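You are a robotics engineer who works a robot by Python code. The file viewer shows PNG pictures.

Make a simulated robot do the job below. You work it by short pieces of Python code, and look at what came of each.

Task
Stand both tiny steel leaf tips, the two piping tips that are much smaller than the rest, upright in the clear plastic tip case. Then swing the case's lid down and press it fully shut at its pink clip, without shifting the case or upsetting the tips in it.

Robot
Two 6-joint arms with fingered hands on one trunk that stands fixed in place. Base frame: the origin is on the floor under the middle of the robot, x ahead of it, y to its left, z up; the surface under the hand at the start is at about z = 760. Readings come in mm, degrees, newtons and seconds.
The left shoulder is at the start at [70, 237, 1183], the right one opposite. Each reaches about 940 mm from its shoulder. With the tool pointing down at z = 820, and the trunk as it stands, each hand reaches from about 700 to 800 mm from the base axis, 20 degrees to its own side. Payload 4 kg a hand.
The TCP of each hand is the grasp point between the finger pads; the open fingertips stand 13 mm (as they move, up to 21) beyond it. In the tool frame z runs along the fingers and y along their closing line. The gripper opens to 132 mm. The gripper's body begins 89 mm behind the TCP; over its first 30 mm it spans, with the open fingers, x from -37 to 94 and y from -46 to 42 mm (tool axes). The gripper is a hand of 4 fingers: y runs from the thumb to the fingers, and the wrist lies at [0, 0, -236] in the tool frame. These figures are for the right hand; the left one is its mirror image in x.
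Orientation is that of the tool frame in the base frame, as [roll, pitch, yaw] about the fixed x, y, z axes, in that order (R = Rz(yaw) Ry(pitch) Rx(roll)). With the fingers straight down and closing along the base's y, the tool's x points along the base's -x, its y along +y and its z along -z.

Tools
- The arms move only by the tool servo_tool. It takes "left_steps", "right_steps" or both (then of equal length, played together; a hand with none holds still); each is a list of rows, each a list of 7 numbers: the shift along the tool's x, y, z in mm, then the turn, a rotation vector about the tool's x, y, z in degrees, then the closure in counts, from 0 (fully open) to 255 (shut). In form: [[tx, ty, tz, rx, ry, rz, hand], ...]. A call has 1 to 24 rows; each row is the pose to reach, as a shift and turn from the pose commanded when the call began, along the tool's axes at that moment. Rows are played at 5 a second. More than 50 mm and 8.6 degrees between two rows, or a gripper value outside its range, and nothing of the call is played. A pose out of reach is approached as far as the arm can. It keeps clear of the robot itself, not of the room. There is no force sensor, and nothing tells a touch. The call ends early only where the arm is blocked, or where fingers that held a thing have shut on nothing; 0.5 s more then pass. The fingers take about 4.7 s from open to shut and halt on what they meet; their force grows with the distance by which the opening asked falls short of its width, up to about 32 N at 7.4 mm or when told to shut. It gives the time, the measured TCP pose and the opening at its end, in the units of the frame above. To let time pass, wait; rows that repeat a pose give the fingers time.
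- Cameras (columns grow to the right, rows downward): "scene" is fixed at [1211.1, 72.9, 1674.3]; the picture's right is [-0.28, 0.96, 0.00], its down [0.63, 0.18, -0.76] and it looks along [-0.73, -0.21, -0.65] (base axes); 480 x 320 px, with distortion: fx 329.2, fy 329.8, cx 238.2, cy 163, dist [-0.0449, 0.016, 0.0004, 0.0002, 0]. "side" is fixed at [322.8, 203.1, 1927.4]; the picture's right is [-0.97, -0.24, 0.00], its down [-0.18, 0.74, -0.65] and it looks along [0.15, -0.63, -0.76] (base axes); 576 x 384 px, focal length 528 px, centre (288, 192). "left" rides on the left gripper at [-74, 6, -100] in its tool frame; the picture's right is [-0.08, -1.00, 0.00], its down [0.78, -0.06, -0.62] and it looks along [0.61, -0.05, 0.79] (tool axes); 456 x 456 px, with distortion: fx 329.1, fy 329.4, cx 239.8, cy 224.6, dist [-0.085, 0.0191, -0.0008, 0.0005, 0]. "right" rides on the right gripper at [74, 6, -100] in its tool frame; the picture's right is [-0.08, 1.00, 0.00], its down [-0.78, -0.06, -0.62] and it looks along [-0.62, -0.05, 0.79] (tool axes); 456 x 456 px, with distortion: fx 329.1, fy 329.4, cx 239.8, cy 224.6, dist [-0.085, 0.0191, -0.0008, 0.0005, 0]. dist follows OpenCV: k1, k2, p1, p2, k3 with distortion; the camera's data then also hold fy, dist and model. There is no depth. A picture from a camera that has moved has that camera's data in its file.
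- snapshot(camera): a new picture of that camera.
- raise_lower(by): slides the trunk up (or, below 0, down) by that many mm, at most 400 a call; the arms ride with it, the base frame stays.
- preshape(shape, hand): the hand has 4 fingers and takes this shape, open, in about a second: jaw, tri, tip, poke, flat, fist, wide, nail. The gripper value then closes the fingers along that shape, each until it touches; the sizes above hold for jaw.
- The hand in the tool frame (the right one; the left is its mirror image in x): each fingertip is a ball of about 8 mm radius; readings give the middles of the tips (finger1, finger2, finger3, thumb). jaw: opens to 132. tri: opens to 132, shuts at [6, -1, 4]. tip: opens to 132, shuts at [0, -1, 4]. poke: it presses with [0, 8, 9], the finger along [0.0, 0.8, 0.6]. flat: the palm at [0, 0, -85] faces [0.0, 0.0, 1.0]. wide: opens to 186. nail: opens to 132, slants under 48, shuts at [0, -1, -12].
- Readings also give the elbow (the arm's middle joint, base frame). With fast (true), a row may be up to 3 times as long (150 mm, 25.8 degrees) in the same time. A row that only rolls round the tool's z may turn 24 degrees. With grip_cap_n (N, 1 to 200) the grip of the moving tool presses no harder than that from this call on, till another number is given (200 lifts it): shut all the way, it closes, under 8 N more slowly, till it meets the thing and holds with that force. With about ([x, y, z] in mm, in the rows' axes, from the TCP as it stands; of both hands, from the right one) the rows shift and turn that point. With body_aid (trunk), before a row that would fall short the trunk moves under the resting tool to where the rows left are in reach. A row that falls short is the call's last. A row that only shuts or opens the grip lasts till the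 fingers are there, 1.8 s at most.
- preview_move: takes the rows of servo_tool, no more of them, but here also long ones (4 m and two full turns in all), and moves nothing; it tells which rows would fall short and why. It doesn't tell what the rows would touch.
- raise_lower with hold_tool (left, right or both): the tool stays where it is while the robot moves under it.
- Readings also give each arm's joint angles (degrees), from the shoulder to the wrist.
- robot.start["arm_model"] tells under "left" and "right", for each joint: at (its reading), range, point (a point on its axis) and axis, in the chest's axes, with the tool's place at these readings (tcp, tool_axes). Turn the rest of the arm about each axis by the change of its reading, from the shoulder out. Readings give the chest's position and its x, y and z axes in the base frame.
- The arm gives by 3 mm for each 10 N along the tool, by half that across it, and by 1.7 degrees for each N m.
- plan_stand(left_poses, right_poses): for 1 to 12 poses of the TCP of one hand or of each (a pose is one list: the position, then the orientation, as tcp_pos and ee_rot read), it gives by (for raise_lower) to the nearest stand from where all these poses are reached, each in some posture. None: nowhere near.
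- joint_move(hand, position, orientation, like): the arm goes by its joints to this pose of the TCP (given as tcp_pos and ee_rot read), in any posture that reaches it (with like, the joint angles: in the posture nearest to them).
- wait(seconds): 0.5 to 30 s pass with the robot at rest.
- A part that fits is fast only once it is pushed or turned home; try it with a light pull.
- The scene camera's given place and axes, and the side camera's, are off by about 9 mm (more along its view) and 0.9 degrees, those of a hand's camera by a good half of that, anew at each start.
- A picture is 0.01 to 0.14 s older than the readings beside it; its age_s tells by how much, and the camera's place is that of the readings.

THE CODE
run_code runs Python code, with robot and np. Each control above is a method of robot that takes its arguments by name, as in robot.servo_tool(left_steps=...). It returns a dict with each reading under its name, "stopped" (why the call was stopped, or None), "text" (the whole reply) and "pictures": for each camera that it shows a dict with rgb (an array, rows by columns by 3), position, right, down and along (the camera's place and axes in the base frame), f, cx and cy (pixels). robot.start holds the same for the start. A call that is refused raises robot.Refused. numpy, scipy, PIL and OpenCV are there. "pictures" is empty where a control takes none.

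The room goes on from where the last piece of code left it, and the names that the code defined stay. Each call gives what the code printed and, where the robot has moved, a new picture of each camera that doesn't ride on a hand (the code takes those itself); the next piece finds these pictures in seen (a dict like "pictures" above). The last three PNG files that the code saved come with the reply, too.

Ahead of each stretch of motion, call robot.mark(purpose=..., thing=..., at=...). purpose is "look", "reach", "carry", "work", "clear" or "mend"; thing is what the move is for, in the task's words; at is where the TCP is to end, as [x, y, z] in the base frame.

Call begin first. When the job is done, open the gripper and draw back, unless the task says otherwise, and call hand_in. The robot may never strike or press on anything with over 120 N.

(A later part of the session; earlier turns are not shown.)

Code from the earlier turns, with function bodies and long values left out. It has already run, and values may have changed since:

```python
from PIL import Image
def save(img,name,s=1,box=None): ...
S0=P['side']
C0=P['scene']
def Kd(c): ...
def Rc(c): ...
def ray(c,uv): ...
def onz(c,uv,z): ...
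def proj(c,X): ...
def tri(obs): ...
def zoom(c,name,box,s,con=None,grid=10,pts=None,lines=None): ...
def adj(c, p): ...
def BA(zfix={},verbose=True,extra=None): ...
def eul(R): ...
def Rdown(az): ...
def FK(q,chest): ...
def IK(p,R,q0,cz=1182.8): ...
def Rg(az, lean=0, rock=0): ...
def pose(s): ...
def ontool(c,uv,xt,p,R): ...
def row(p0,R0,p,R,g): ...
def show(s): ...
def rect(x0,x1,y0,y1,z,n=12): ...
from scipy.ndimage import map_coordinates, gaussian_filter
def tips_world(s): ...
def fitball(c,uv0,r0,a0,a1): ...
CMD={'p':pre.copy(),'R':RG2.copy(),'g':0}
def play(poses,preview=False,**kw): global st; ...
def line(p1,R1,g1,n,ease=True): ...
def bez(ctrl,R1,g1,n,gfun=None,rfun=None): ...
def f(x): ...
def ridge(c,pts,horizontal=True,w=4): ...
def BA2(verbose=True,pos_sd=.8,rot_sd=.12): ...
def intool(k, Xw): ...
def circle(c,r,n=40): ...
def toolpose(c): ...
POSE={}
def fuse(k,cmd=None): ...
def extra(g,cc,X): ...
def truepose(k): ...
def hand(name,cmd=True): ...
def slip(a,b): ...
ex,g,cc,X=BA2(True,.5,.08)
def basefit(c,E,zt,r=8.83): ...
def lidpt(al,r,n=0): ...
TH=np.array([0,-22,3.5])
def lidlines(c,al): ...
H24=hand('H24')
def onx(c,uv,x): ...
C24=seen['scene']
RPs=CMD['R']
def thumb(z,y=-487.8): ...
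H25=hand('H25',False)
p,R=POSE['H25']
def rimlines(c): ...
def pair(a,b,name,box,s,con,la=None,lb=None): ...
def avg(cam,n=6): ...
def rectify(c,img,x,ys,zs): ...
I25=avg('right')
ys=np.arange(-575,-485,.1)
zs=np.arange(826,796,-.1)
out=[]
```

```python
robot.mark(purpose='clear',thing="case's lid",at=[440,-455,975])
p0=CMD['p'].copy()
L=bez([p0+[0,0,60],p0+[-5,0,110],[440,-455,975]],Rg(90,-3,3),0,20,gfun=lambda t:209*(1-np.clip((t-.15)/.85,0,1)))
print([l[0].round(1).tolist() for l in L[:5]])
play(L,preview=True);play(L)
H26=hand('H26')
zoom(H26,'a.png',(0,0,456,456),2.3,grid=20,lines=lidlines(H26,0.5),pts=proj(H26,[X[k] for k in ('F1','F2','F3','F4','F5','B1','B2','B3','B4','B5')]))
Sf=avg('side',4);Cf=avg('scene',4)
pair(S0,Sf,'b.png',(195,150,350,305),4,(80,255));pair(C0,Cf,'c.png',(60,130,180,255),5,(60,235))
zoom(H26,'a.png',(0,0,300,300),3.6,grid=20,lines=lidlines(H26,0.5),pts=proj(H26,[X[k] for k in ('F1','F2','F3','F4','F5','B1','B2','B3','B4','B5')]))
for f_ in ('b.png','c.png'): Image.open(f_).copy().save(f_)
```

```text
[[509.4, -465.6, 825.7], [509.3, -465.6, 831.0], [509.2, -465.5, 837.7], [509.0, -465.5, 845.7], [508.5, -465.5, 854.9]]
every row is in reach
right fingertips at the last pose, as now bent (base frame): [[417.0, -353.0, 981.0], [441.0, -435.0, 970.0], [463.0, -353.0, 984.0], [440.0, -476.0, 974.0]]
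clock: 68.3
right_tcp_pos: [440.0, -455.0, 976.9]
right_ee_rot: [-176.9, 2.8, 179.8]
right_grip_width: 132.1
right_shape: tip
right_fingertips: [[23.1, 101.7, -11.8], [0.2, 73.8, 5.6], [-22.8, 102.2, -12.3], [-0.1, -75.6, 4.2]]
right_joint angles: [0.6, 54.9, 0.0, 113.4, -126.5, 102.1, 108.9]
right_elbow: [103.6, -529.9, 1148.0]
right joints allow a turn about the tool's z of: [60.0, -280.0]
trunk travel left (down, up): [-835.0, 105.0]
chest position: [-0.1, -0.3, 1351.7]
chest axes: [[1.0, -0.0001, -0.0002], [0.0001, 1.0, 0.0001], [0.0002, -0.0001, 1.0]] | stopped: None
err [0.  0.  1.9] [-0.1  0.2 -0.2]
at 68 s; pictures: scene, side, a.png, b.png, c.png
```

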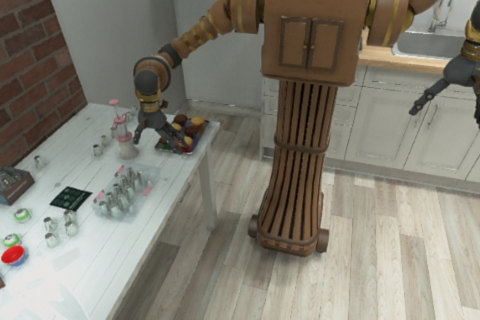

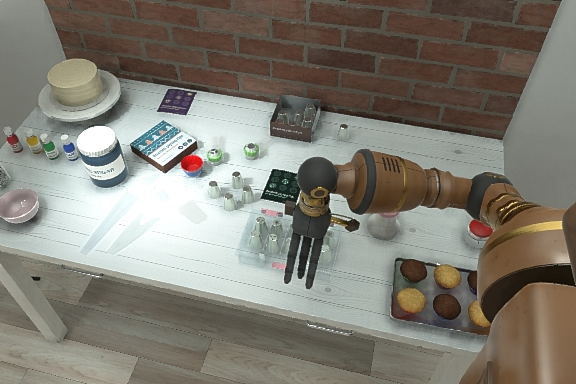

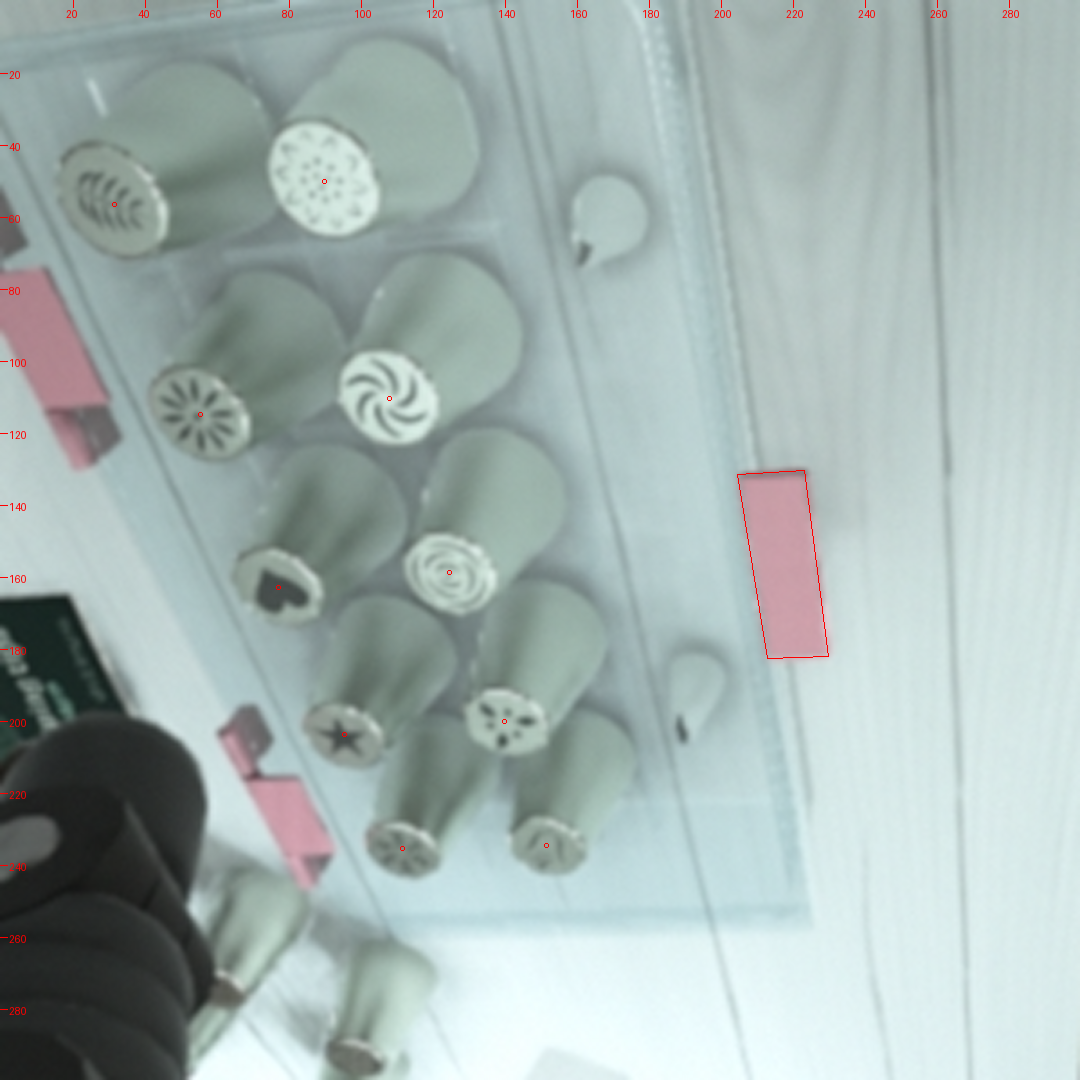

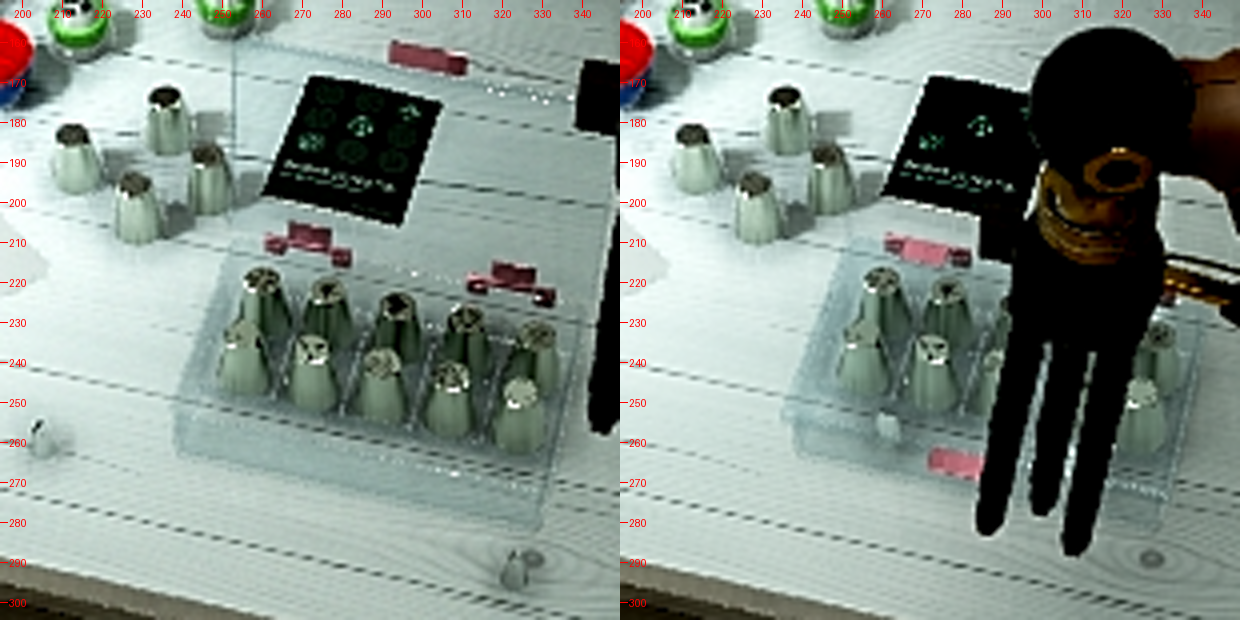

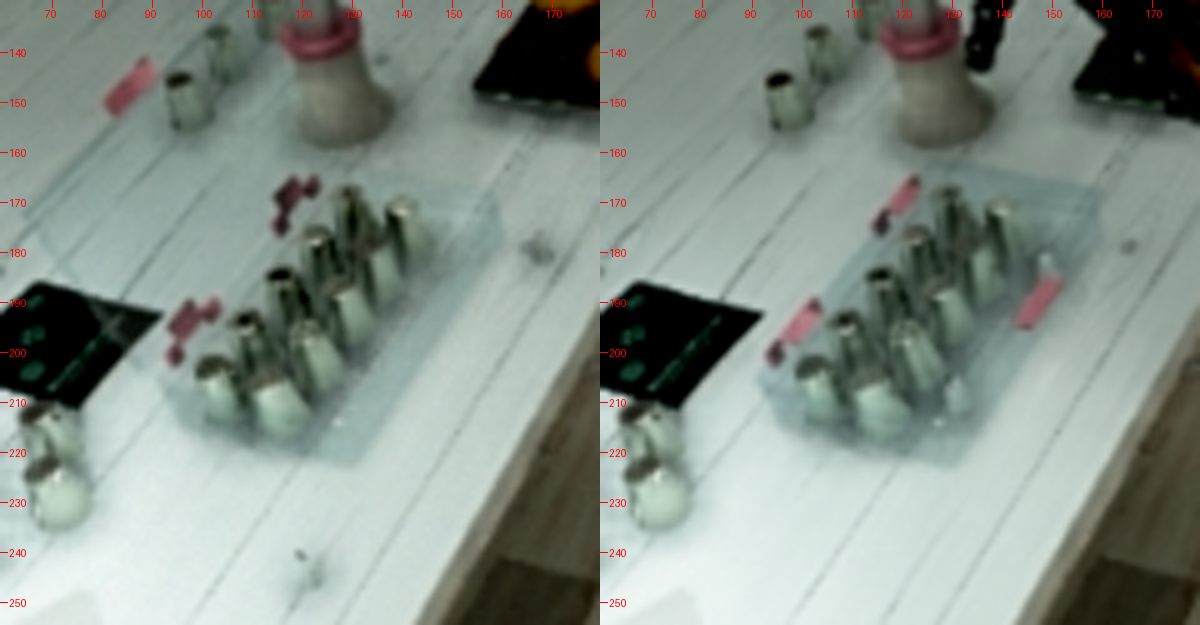

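Request:
hand_in()

```text
Handed in.
```

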